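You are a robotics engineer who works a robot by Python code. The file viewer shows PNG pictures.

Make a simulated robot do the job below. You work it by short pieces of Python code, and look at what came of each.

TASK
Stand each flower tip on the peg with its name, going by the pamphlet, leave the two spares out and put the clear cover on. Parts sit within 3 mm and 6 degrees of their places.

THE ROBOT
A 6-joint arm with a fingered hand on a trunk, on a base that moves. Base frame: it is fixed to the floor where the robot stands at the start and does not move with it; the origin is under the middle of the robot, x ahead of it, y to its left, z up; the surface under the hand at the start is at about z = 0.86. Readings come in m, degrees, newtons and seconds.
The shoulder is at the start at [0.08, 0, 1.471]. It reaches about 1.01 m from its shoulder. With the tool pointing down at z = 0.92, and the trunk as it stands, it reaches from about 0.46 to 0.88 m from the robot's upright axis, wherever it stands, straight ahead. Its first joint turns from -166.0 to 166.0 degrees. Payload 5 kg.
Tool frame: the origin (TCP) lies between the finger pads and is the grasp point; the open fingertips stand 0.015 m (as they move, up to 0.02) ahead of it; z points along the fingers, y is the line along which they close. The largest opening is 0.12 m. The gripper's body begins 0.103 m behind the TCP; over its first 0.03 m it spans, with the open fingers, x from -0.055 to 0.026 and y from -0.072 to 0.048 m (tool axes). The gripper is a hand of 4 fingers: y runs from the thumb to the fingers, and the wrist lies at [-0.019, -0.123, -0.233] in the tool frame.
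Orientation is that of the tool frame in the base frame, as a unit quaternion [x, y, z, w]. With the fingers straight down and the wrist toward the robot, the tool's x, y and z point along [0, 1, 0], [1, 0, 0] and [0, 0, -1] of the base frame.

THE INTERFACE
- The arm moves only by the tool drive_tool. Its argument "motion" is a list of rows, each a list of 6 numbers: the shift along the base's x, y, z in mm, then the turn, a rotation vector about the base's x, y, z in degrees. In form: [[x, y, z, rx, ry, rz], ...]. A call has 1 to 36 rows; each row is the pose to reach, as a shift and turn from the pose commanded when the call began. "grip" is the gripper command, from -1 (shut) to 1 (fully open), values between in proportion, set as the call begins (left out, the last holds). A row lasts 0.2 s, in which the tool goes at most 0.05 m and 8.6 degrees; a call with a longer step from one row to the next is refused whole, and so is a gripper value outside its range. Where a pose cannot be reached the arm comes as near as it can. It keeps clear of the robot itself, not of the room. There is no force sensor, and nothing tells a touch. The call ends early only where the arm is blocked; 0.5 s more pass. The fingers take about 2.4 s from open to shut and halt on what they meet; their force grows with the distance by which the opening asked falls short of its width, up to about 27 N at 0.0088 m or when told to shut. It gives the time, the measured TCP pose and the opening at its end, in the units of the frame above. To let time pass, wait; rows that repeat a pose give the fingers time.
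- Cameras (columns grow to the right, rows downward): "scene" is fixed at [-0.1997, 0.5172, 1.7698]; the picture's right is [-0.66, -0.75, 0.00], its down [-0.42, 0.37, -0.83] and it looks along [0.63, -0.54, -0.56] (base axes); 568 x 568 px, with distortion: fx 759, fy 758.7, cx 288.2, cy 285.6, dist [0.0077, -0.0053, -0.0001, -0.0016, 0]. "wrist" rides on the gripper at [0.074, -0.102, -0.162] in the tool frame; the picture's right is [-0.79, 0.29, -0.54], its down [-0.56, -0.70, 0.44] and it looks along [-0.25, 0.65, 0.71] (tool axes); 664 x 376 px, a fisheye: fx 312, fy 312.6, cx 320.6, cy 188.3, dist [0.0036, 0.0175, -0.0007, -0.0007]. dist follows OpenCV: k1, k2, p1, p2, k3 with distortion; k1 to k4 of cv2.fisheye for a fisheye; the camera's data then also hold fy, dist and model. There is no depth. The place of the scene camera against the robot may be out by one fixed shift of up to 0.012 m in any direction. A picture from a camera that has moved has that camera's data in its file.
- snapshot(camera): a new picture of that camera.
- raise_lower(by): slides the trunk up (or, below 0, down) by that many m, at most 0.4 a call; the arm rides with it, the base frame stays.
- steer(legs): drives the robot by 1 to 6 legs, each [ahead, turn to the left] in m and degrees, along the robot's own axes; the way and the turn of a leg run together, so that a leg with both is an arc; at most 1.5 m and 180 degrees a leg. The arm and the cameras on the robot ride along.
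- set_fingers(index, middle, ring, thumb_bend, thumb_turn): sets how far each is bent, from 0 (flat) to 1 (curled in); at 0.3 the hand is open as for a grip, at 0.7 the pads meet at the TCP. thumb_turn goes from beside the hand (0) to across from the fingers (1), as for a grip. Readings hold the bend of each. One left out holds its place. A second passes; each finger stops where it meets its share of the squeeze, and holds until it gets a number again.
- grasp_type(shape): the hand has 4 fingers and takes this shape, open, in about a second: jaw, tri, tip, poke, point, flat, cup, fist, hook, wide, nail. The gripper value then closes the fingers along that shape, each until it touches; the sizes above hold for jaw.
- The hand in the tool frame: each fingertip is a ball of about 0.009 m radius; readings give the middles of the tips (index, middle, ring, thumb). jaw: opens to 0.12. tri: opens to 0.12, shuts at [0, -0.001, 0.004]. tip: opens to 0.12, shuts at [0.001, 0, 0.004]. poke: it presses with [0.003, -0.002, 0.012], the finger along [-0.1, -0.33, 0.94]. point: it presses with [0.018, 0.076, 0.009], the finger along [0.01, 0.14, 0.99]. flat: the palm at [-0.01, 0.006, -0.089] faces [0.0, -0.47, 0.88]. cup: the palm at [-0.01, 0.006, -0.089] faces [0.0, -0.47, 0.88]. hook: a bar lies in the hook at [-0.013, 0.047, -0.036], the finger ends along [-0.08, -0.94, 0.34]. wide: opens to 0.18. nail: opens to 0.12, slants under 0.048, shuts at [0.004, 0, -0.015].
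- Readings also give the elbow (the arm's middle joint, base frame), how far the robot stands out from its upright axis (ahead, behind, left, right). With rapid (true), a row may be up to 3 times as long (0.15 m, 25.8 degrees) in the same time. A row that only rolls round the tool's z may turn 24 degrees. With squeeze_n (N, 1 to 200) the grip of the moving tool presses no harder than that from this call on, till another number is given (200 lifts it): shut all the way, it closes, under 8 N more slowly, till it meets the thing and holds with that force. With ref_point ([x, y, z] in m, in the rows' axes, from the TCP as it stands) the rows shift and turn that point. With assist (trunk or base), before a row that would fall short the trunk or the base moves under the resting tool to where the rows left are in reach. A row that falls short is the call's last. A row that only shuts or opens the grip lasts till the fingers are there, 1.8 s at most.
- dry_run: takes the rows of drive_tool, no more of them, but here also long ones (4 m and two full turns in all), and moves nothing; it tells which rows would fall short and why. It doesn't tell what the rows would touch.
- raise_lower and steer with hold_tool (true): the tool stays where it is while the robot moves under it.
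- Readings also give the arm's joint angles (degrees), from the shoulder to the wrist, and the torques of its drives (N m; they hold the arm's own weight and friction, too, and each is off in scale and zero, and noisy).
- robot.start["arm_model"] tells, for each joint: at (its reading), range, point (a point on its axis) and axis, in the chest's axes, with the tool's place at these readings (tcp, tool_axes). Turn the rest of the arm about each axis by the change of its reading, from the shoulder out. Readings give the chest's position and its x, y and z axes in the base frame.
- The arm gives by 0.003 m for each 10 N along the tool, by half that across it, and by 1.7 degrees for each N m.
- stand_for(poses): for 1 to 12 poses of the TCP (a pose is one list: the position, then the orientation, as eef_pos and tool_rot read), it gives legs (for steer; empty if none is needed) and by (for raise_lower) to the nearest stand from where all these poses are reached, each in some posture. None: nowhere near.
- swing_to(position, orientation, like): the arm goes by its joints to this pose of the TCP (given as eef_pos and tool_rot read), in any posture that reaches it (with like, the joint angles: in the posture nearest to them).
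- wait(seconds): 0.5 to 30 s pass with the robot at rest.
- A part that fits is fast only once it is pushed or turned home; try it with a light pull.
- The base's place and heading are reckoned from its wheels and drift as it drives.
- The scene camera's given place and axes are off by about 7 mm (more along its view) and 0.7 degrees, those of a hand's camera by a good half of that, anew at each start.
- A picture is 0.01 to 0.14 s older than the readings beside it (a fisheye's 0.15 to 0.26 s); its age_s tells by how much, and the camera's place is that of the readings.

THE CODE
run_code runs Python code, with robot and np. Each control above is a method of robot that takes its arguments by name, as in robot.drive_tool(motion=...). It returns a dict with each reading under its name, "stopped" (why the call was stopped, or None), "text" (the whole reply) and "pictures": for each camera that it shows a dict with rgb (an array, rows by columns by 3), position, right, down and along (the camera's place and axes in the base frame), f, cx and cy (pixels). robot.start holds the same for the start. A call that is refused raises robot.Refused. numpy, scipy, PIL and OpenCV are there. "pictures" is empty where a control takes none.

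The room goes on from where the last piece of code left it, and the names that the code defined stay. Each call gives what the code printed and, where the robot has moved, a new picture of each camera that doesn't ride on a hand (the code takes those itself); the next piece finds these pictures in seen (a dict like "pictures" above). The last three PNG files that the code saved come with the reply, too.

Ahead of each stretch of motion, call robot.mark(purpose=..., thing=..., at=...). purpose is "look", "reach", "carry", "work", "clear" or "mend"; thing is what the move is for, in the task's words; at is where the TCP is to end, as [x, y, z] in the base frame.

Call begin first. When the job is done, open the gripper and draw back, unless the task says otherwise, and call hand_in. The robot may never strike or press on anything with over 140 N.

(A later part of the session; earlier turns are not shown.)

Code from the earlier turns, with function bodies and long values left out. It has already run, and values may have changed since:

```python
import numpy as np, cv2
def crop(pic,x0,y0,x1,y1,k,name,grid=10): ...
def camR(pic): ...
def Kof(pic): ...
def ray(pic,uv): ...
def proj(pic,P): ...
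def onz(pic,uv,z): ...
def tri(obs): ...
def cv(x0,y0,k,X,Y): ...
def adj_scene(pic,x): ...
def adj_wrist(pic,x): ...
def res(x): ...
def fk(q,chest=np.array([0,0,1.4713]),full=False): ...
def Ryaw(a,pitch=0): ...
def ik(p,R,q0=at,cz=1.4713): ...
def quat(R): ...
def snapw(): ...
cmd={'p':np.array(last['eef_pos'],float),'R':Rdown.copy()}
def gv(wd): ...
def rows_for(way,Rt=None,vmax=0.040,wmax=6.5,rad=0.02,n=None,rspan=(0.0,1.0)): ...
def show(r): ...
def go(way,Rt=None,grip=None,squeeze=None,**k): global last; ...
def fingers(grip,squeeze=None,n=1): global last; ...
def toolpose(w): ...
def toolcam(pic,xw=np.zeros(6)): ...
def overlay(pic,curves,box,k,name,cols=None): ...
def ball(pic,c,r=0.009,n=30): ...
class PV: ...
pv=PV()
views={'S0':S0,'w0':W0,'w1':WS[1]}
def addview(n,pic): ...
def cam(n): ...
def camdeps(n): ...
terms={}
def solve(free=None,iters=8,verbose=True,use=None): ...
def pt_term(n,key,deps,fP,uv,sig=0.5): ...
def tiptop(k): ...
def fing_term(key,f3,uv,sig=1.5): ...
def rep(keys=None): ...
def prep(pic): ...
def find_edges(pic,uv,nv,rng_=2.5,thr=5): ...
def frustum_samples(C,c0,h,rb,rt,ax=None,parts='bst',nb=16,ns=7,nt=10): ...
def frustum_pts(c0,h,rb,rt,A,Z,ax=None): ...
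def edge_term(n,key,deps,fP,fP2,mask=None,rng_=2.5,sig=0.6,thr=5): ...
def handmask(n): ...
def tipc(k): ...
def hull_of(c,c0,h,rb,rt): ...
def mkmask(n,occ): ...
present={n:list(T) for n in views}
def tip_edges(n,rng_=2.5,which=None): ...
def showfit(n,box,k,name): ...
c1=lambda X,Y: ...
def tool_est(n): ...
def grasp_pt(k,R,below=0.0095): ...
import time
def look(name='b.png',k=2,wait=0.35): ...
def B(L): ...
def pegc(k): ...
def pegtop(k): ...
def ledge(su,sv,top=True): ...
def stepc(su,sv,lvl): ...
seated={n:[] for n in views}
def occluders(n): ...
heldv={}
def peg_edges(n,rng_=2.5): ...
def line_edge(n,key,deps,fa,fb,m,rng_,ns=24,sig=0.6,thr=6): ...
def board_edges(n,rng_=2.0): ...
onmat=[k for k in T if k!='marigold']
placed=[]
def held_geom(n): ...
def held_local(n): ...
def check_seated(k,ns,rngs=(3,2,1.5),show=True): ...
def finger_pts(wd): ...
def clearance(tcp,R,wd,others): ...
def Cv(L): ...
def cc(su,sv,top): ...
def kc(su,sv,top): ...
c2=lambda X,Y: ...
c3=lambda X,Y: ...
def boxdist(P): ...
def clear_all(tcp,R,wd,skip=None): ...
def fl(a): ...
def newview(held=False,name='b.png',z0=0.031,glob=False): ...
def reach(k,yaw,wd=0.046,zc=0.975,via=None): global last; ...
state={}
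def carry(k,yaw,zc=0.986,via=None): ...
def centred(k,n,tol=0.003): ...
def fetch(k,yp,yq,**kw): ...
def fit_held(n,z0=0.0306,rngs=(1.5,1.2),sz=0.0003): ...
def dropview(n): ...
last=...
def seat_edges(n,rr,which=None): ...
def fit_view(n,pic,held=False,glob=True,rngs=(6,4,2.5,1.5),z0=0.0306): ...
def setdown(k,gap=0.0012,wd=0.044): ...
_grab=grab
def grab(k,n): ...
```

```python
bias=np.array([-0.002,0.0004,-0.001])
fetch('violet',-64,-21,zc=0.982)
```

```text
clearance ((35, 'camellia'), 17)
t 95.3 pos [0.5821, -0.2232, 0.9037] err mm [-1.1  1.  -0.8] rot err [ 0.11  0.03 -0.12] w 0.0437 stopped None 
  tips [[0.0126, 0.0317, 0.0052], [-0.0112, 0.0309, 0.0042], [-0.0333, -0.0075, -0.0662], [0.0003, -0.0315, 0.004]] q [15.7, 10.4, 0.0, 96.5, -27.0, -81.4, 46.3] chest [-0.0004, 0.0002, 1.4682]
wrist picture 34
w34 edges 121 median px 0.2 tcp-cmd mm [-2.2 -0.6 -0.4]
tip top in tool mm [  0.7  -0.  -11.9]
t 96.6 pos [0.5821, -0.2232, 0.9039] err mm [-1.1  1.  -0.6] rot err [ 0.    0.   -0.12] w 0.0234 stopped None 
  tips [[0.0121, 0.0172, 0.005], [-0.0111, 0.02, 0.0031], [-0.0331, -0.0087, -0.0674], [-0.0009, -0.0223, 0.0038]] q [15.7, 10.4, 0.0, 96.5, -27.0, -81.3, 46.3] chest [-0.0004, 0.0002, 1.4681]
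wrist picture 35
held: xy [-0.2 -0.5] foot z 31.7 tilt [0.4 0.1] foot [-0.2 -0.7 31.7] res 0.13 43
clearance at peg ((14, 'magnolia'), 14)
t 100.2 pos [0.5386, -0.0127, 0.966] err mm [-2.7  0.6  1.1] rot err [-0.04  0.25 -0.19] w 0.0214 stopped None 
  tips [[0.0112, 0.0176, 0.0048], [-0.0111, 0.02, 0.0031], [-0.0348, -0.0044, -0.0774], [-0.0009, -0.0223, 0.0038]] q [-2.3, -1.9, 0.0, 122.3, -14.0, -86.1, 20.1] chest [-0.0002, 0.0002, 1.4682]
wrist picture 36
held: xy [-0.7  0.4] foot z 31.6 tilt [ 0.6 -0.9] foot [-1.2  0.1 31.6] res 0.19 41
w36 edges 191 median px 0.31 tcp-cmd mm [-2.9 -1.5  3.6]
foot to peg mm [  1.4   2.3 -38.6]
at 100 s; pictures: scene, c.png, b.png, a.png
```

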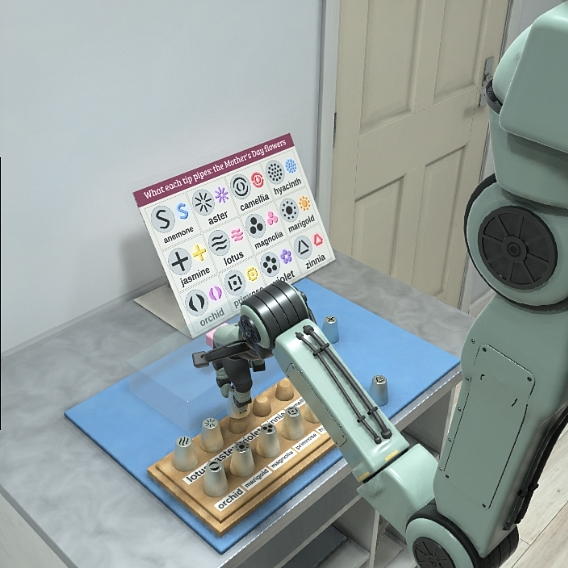

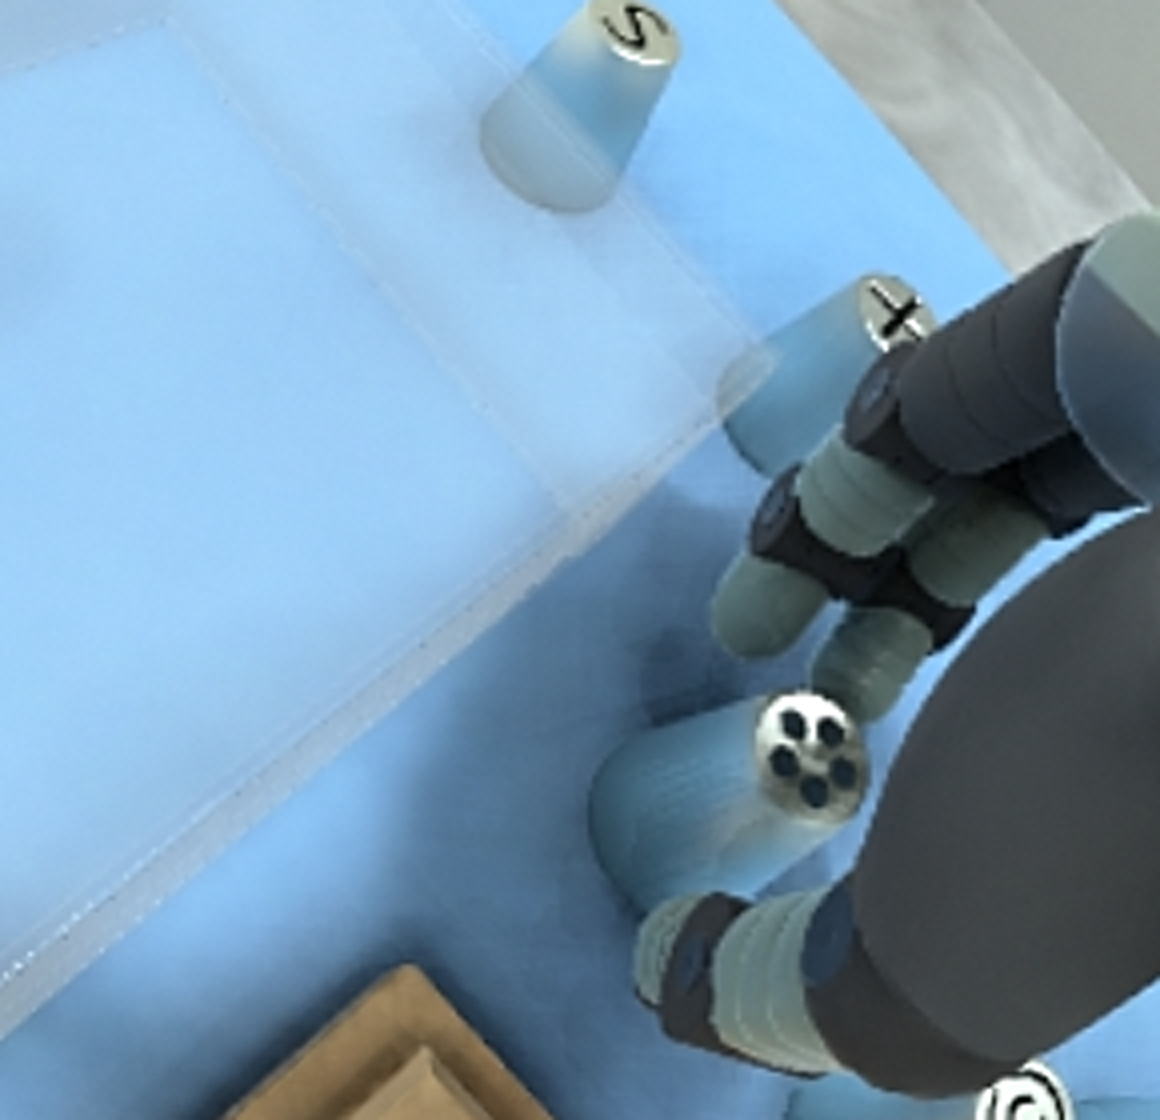

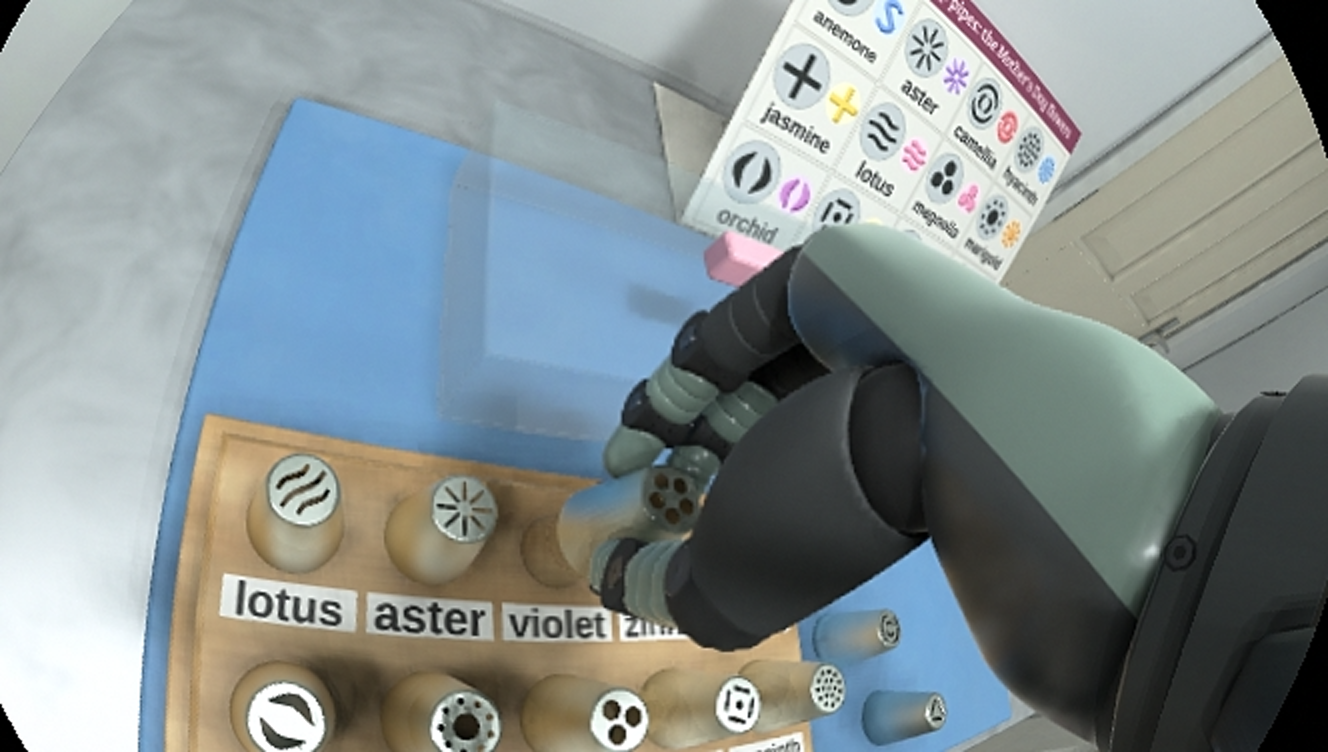

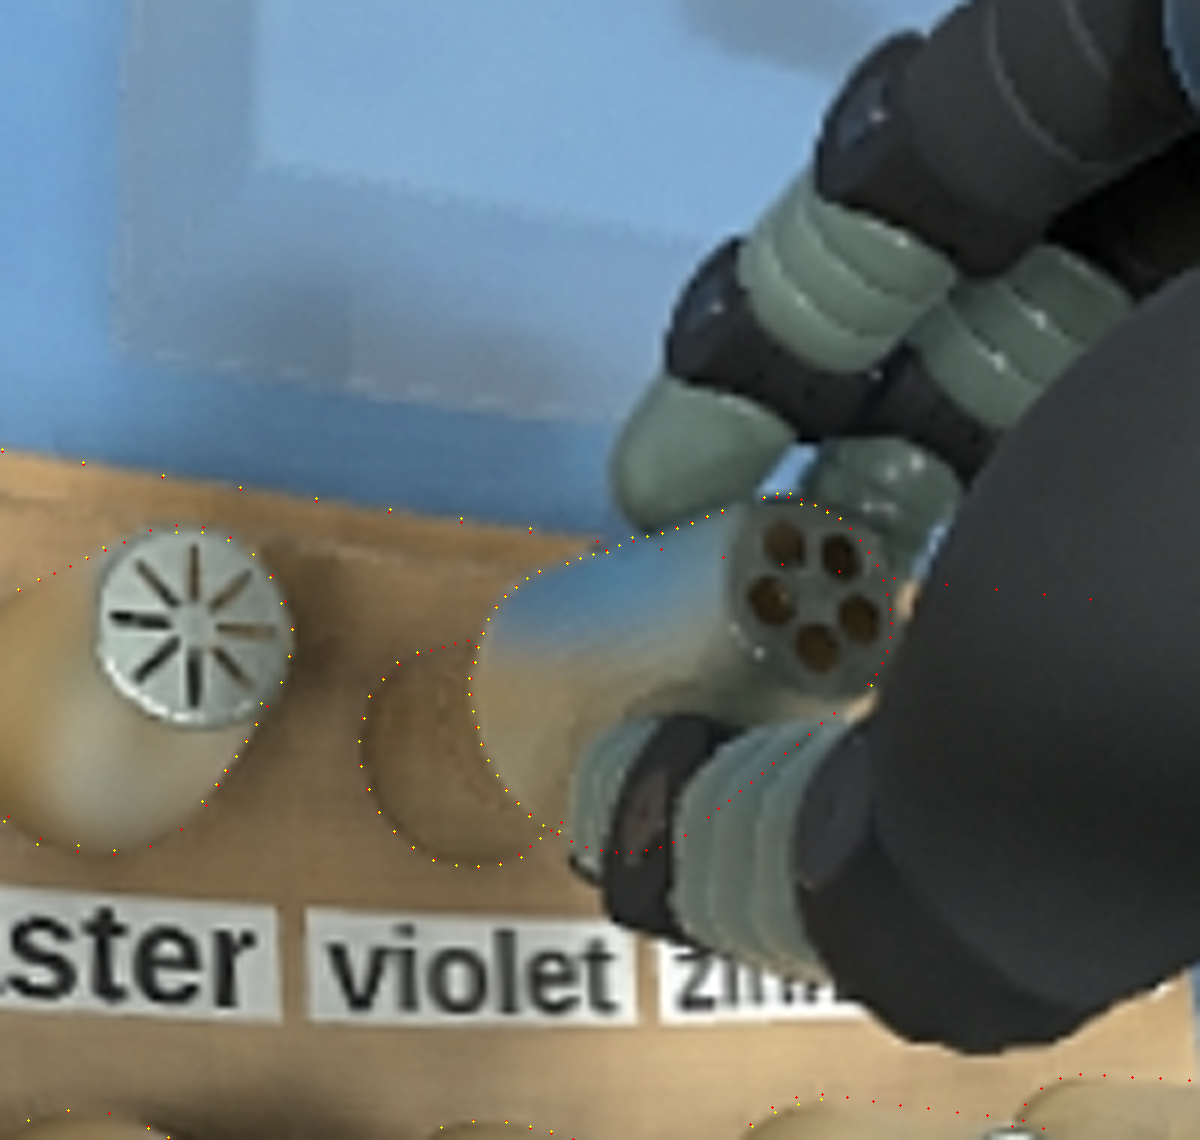

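```python
def remeasure(k):
    dropview(state['n'])
    n=newview(held=True,z0=state['z0'],name=None); state['n']=n
    state['d']=pegc(k)-held_geom(n)[0]; print('foot to peg mm',np.round(state['d']*1000,1)); return n
n=remeasure('violet')
```

```text
wrist picture 37
held: xy [-0.8  0.4] foot z 31.6 tilt [ 0.7 -0.8] foot [-1.1  0.1 31.6] res 0.18 40
w37 edges 191 median px 0.31 tcp-cmd mm [-2.9 -1.5  3.6]
foot to peg mm [  1.4   2.3 -38.6]
at 100 s; pictures: none, as the robot has not moved
```

```python
r=robot.snapshot(camera='wrist'); print(r['taken'],r['text'],r['pictures']['wrist']['age_s'],last['t'])
time.sleep(1.0)
r=robot.snapshot(camera='wrist'); print(r['taken'],r['text'])
rep(['v_w37','v_w32','v_w33','v_w28','v_w22','v_w23','v_w18','v_w19','v_w14','v_w15'])
print(fk(last['joint angles'],np.array(last['chest position']))[0]-cmd['p'])
for n_ in ('w32','w33','w37','w22','w23'):
    w_=views[n_]; print(n_,(tool_est(n_)[0]-fk(w_['joint angles'],np.array([0,0,1.4682 if int(n_[1:])>26 else 1.4707]))[0])*1000,(tool_est(n_)[0]-w_['eef_pos'])*1000)
```

```text
taken 0.229 100.2
 taken
v_w37 [ 1.45 -0.3   2.91  0.09  0.02  0.05] +- [0.32 0.22 0.19 0.05 0.08 0.04]
v_w32 [ 0.72 -1.46 -0.35 -0.07  0.04  0.14] +- [0. 0. 0. 0. 0. 0.]
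v_w33 [ 0.24 -0.77 -0.29 -0.06  0.07 -0.01] +- [0. 0. 0. 0. 0. 0.]
v_w28 [ 0.37 -0.84  0.75 -0.08 -0.01 -0.07] +- [0. 0. 0. 0. 0. 0.]
v_w22 [-0.16 -0.08  1.5  -0.04 -0.05 -0.02] +- [0. 0. 0. 0. 0. 0.]
v_w23 [ 0.   -0.07 -0.65  0.03 -0.    0.12] +- [0. 0. 0. 0. 0. 0.]
v_w18 [ 0.04  1.08 -0.34  0.04  0.05  0.03] +- [0. 0. 0. 0. 0. 0.]
v_w19 [ 0.13  0.12 -0.22  0.05  0.01  0.01] +- [0. 0. 0. 0. 0. 0.]
v_w14 [-1.44 -1.54  3.01 -0.09 -0.04  0.02] +- [0. 0. 0. 0. 0. 0.]
v_w15 [-0.89 -0.16 -1.57  0.01  0.02  0.03] +- [0. 0. 0. 0. 0. 0.]
[-0.0034  0.0004  0.0004]
w32 [-0.6355 -1.2841 -0.0265] [-0.2315 -0.7934 -1.1663]
w33 [ 0.4065 -1.0917 -0.2577] [ 0.6866 -0.3874 -1.8778]
w37 [ 0.238  -1.6718  3.2096] [-0.2099 -2.0698  2.5412]
w22 [ 1.1059 -0.8446  1.4578] [ 0.7704 -0.4304  1.2926]
w23 [ 0.2861 -0.4065 -1.6312] [ 0.75   -1.115  -2.3623]
at 100 s; pictures: none, as the robot has not moved
```

```python
def fixz(k,dy=-0.0008): state['d']=np.array([state['d'][0],state['d'][1]+dy,pegc(k)[2]+state['z0']+0.0024-cmd['p'][2]]); print(state['d']*1000)
fixz('violet'); n=setdown('violet',gap=0)
```

```text
[  1.4393   1.4697 -32.6   ]
t 101.6 pos [0.5407, -0.0111, 0.931] err mm [-2.   0.7 -1.3] rot err [ 0.03  0.16 -0.19] w 0.0213 stopped None 
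  tips [[0.0112, 0.0176, 0.0048], [-0.0111, 0.02, 0.0031], [-0.0348, -0.0044, -0.0774], [0.0008, -0.0207, 0.0035]] q [-2.8, -3.6, 0.0, 117.8, -14.5, -80.1, 22.1] chest [-0.0005, -0.0, 1.4682]
t 103.3 pos [0.5393, -0.0093, 0.9306] err mm [-3.4  2.5 -1.7] rot err [ 0.03  0.16 -0.19] w 0.0439 stopped None 
  tips [[0.0116, 0.0306, 0.005], [-0.0108, 0.0308, 0.0047], [-0.0331, -0.0074, -0.0661], [-0.0019, -0.0332, 0.0019]] q [-2.8, -3.6, 0.0, 117.8, -14.4, -80.2, 22.1] chest [-0.0005, 0.0003, 1.4682]
wrist picture 38
w38 edges 154 median px 0.38 tcp-cmd mm [-3.3  0.4 -2.3]
violet seated offset mm [-0.9  0.4  3. ] +- [1.1 1.3 2.9]
at 103 s; pictures: scene, b.png, a.png
```

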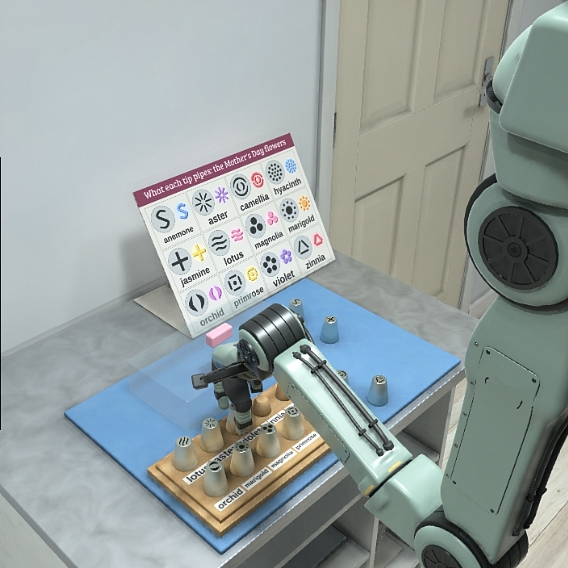

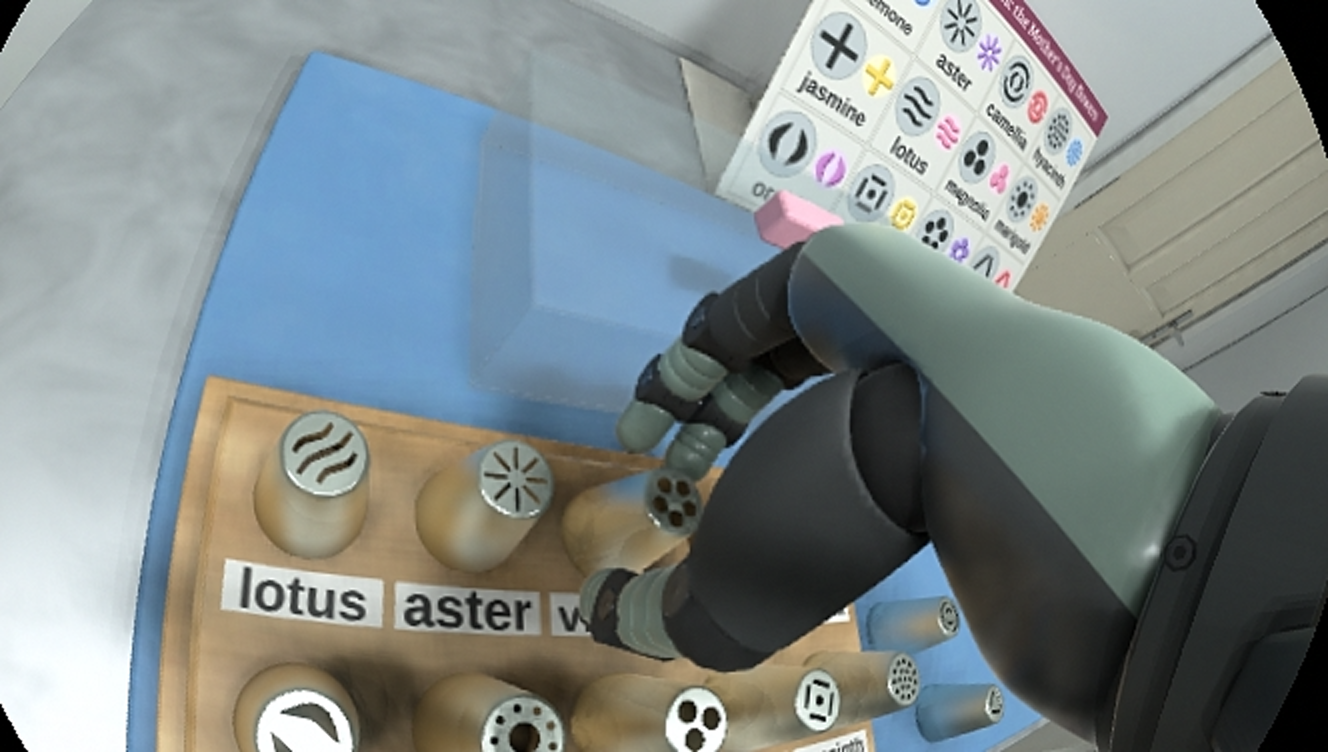

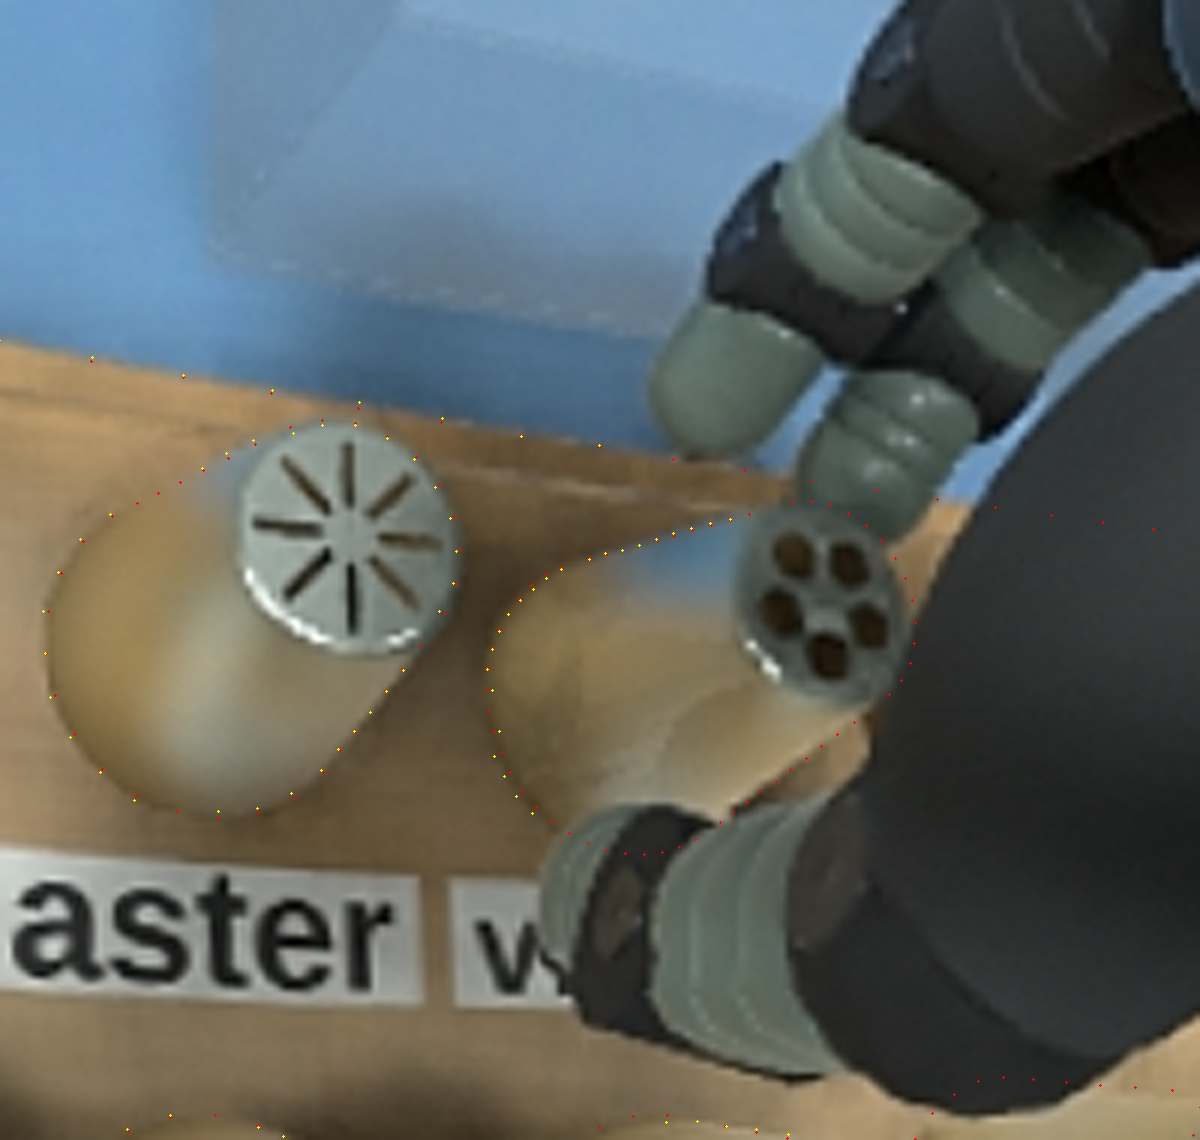

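```python
fetch('zinnia',-25,-21,zc=0.980)
check_seated('violet',['w38',state['n']]); check_seated('aster',['w33','w37','w38',state['n']]); check_seated('lotus',['w29','w32','w37','w38',state['n']])
```

```text
clearance ((25, 'camellia'), 119)
t 106.4 pos [0.4564, -0.2569, 0.9032] err mm [-2.6  0.1 -1.3] rot err [-0.03  0.25  0.09] w 0.0438 stopped None 
  tips [[0.0116, 0.0306, 0.005], [-0.0108, 0.0308, 0.0047], [-0.0331, -0.0074, -0.0661], [-0.0019, -0.0332, 0.0019]] q [40.8, -4.4, 0.0, 114.0, 9.8, -74.0, -15.7] chest [-0.0005, 0.0004, 1.4682]
wrist picture 39
w39 edges 286 median px 0.2 tcp-cmd mm [-2.9 -0.2 -1.4]
tip top in tool mm [  0.9   1.3 -12.9]
t 107.7 pos [0.4566, -0.2568, 0.9034] err mm [-2.4  0.2 -1.1] rot err [-0.06  0.1   0.09] w 0.0214 stopped None 
  tips [[0.0114, 0.016, 0.0051], [-0.0112, 0.0184, 0.005], [-0.0331, -0.0074, -0.0661], [0.0, -0.0248, 0.0045]] q [40.8, -4.4, 0.0, 114.0, 9.7, -74.0, -15.7] chest [-0.0005, 0.0002, 1.4682]
wrist picture 40
held: xy [-6.4  3.2] foot z 30.7 tilt [-0.5  0.2] foot [-6.3  3.4 30.7] res 0.29 26
clearance at peg ((14, 'primrose'), 16)
t 110.1 pos [0.5431, -0.0655, 0.9623] err mm [-2.9  1.5 -1.7] rot err [-0.09 -0.06 -0.35] w 0.0188 stopped None 
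  tips [[0.0115, 0.0151, 0.0047], [-0.0116, 0.0184, 0.0038], [-0.0325, -0.0047, -0.0776], [0.0001, -0.0231, 0.0041]] q [6.4, -1.2, 0.0, 120.9, -8.9, -83.6, 13.0] chest [-0.0005, 0.0001, 1.4682]
wrist picture 41
held: xy [-0.8 -2.1] foot z 30.7 tilt [ 0.7 -1.8] foot [-1.6 -2.4 30.7] res 0.25 38
w41 edges 217 median px 0.37 tcp-cmd mm [-1.9  0.7  1.1]
foot to peg mm [  2.8  -0.3 -36.2]
violet seated offset mm [-0.6  0.4  1.7] +- [0.1 0.1 0.4]
aster seated offset mm [0.7 0.5 0.9] +- [0.1 0.1 0.3]
lotus seated offset mm [-0.7  0.   0.4] +- [0.1 0.  0.2]
at 110 s; pictures: scene, c.png, b.png, a.png
```

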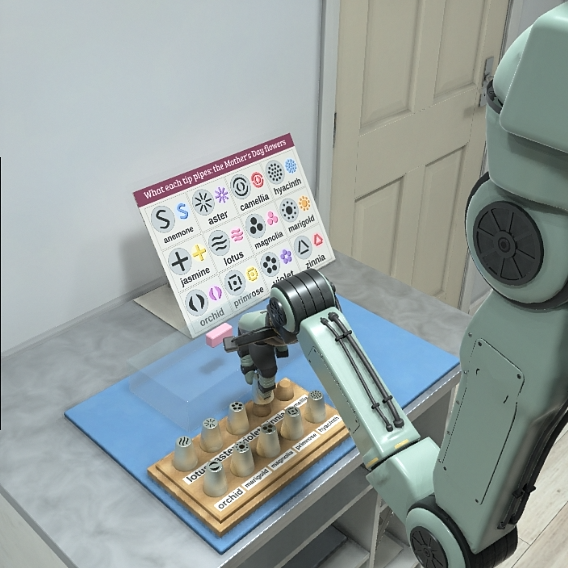

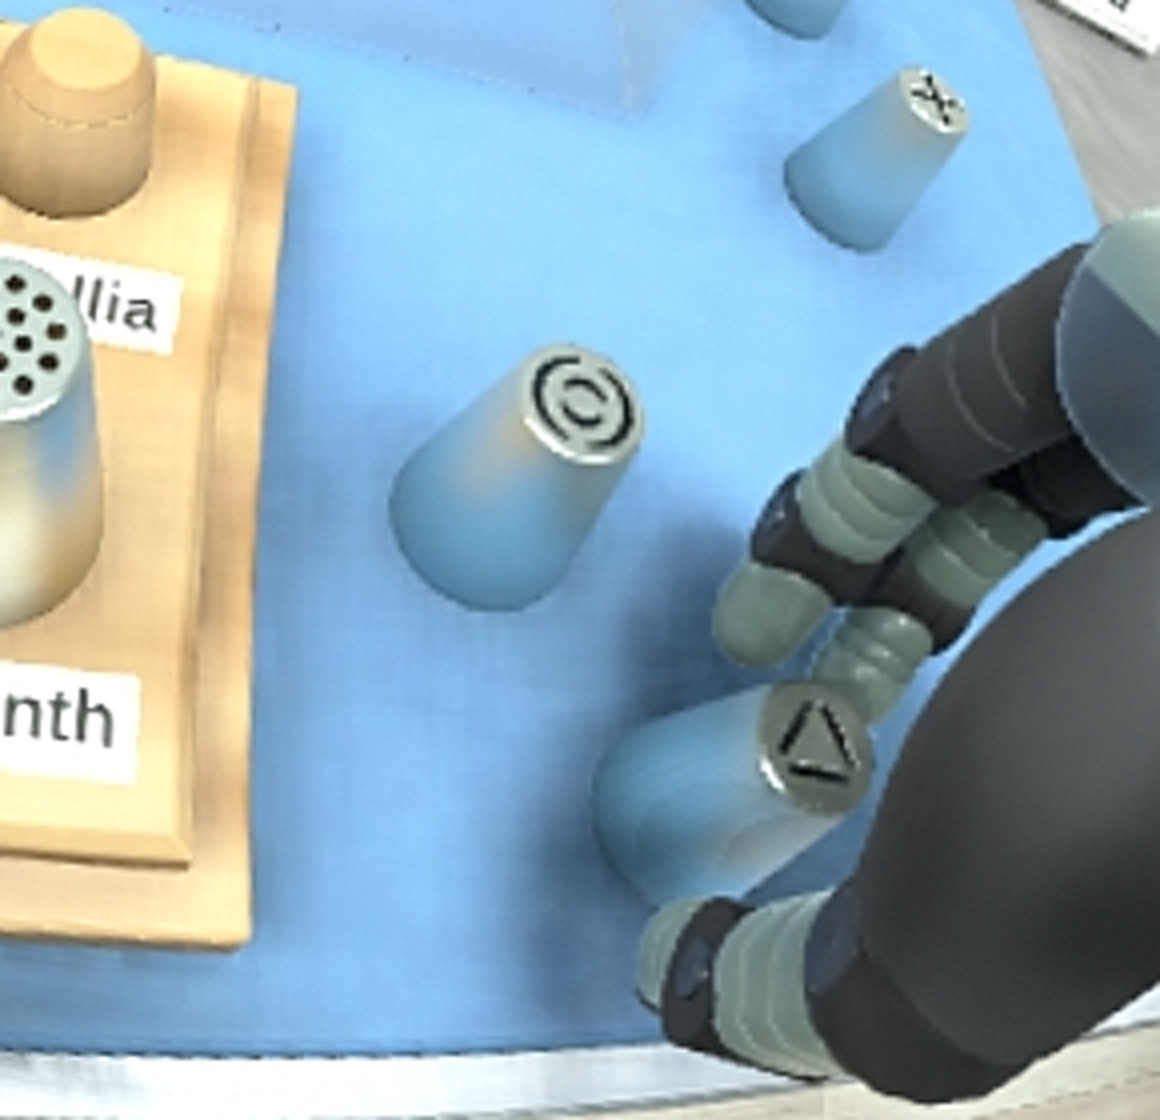

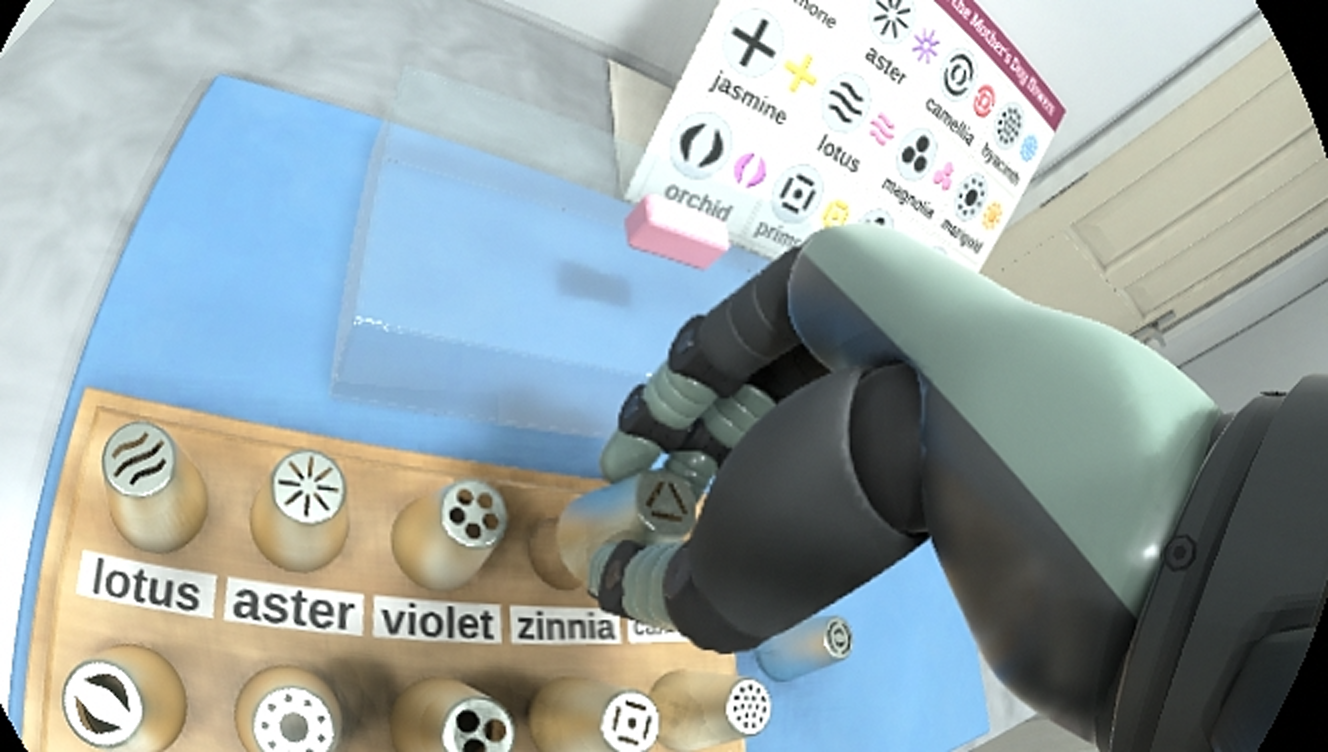

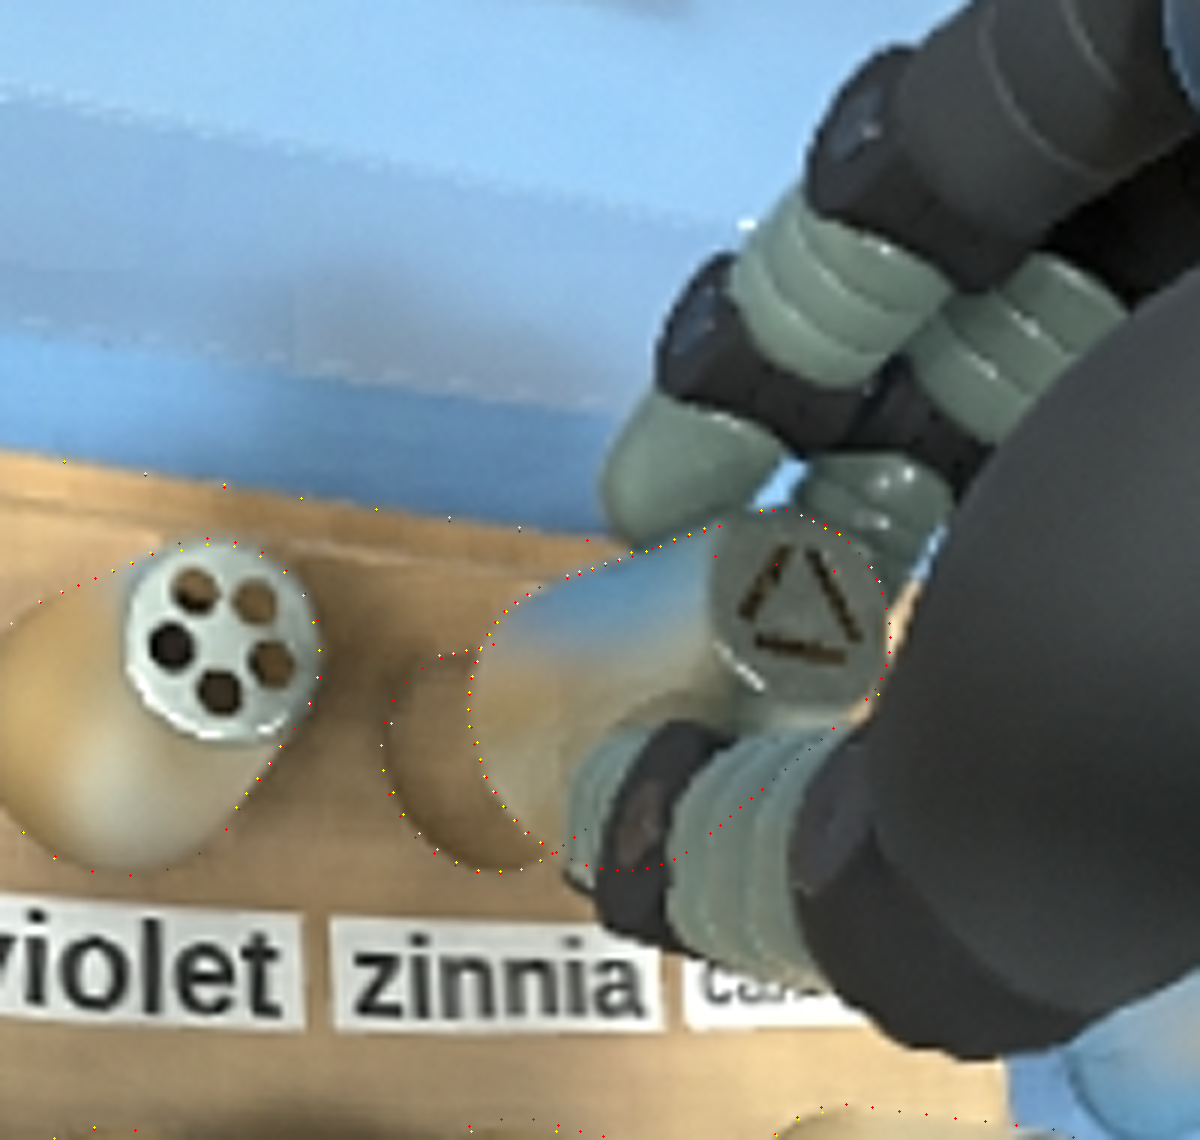

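```python
fixz('zinnia',dy=-0.0003); state['d']+=np.array([-0.0003,0,0.0005]); n=setdown('zinnia',gap=0)
```

```text
[  2.7852  -0.5909 -32.6   ]
t 111.6 pos [0.5467, -0.066, 0.9311] err mm [-1.8  1.6 -0.8] rot err [-0.03 -0.16 -0.35] w 0.0179 stopped None 
  tips [[0.0116, 0.0161, 0.005], [-0.0116, 0.0184, 0.0038], [-0.0325, -0.0047, -0.0776], [0.0015, -0.0228, 0.0041]] q [6.6, -2.7, 0.0, 116.8, -9.0, -78.0, 13.7] chest [-0.0004, 0.0002, 1.4682]
t 113.1 pos [0.5466, -0.0659, 0.9311] err mm [-1.9  1.7 -0.8] rot err [ 0.04 -0.25 -0.35] w 0.0442 stopped None 
  tips [[0.0105, 0.0313, 0.0045], [-0.0107, 0.0296, 0.0051], [-0.033, -0.008, -0.066], [0.0, -0.0328, 0.0038]] q [6.6, -2.7, 0.0, 116.8, -9.0, -78.0, 13.7] chest [-0.0005, 0.0003, 1.4682]
wrist picture 42
w42 edges 165 median px 0.26 tcp-cmd mm [-2.7  0.4 -1.6]
zinnia seated offset mm [-1.2  0.9  2.9] +- [1.  1.2 2.7]
at 113 s; pictures: scene, b.png, a.png
```

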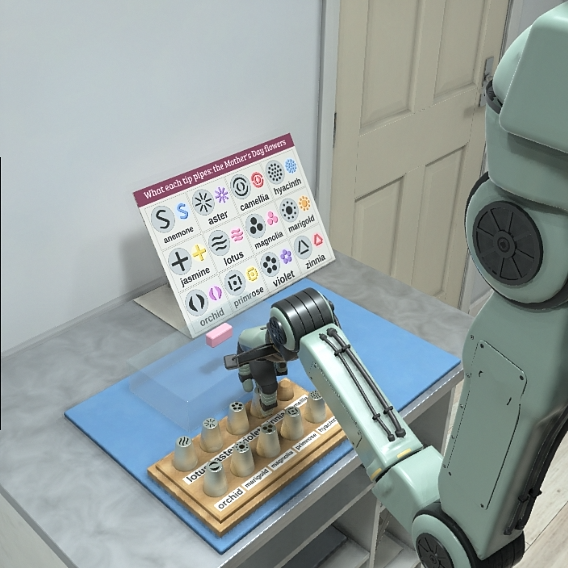

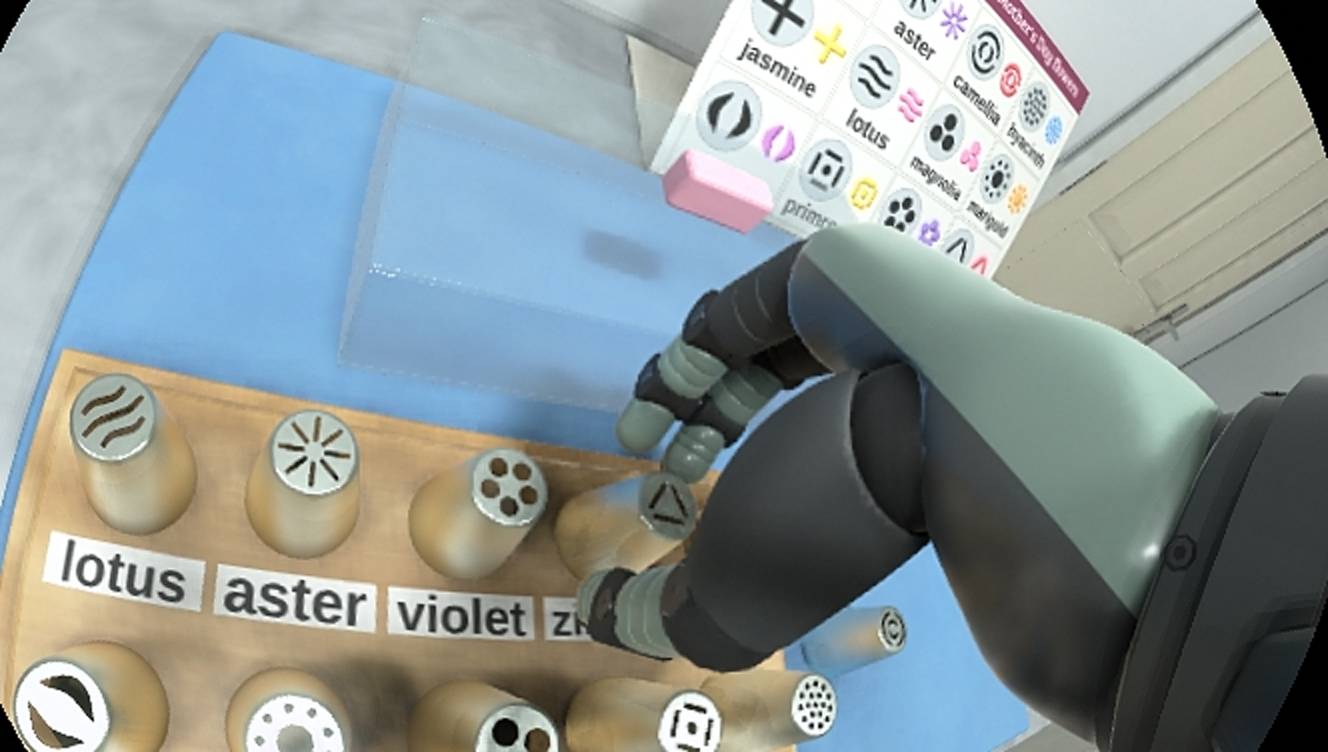

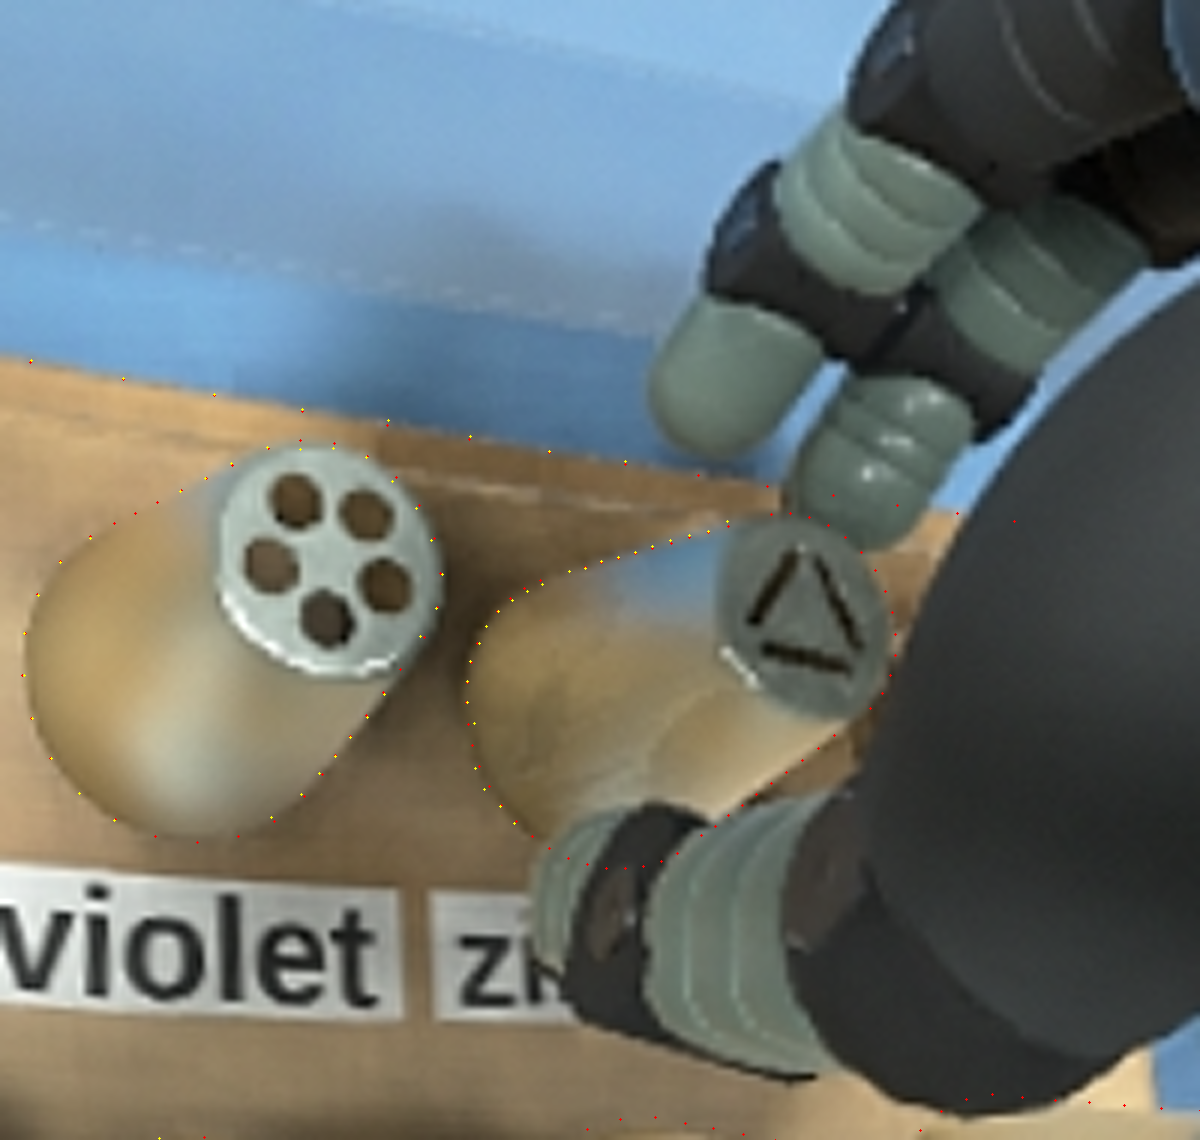

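```python
bias=np.array([-0.0024,0.0003,-0.001])
fetch('camellia',-21,-21,zc=0.980)
check_seated('zinnia',['w42',state['n']]); check_seated('violet',['w38','w41','w42',state['n']])
```

```text
clearance ((45, 'hyacinth'), 60)
t 115.4 pos [0.5094, -0.2146, 0.9031] err mm [-3.1  0.8 -1.4] rot err [-0.04  0.25 -0.19] w 0.0457 stopped None 
  tips [[0.0099, 0.0317, 0.0053], [-0.0112, 0.031, 0.0047], [-0.033, -0.008, -0.066], [0.0, -0.0326, 0.0033]] q [31.5, -1.5, 0.0, 110.9, 6.4, -73.0, -10.2] chest [-0.0005, 0.0002, 1.4682]
wrist picture 43
w43 edges 224 median px 0.3 tcp-cmd mm [-3.5 -0.4  1.1]
tip top in tool mm [  1.1   1.5 -10.4]
t 116.9 pos [0.5094, -0.2144, 0.9034] err mm [-3.1  1.  -1.1] rot err [-0.06  0.09 -0.19] w 0.0227 stopped None 
  tips [[0.0114, 0.0203, 0.005], [-0.0109, 0.0178, 0.0042], [-0.033, -0.008, -0.066], [-0.0005, -0.0219, 0.0028]] q [31.5, -1.5, 0.0, 111.0, 6.4, -73.0, -10.2] chest [-0.0005, 0.0002, 1.4682]
wrist picture 44
held: xy [ 1.  -0.5] foot z 33.2 tilt [-0.3 -0.6] foot [ 0.8 -0.3 33.2] res 0.1 42
clearance at peg ((15, 'hyacinth'), 18)
t 118.7 pos [0.5505, -0.1221, 0.9672] err mm [-0.5 -1.4  0.7] rot err [-0.19  0.28 -0.19] w 0.0197 stopped None 
  tips [[0.0112, 0.0192, 0.0043], [-0.0109, 0.0178, 0.0042], [-0.0333, -0.0049, -0.0783], [0.0012, -0.0208, 0.0037]] q [15.1, 1.5, 0.0, 118.8, -3.8, -83.6, 5.2] chest [-0.0006, 0.0004, 1.4682]
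wrist picture 45
held: xy [1.3 0.8] foot z 33.2 tilt [-0.8  0.8] foot [ 1.7  1.2 33.2] res 0.15 43
w45 edges 183 median px 0.23 tcp-cmd mm [-0.5 -3.5  4.9]
foot to peg mm [ -3.6   2.1 -39.9]
zinnia seated offset mm [-0.6  0.6  1.1] +- [0.1 0.1 0.3]
violet seated offset mm [-0.5  0.3  1.4] +- [0.1 0.1 0.1]
at 119 s; pictures: scene, c.png, b.png, a.png
```

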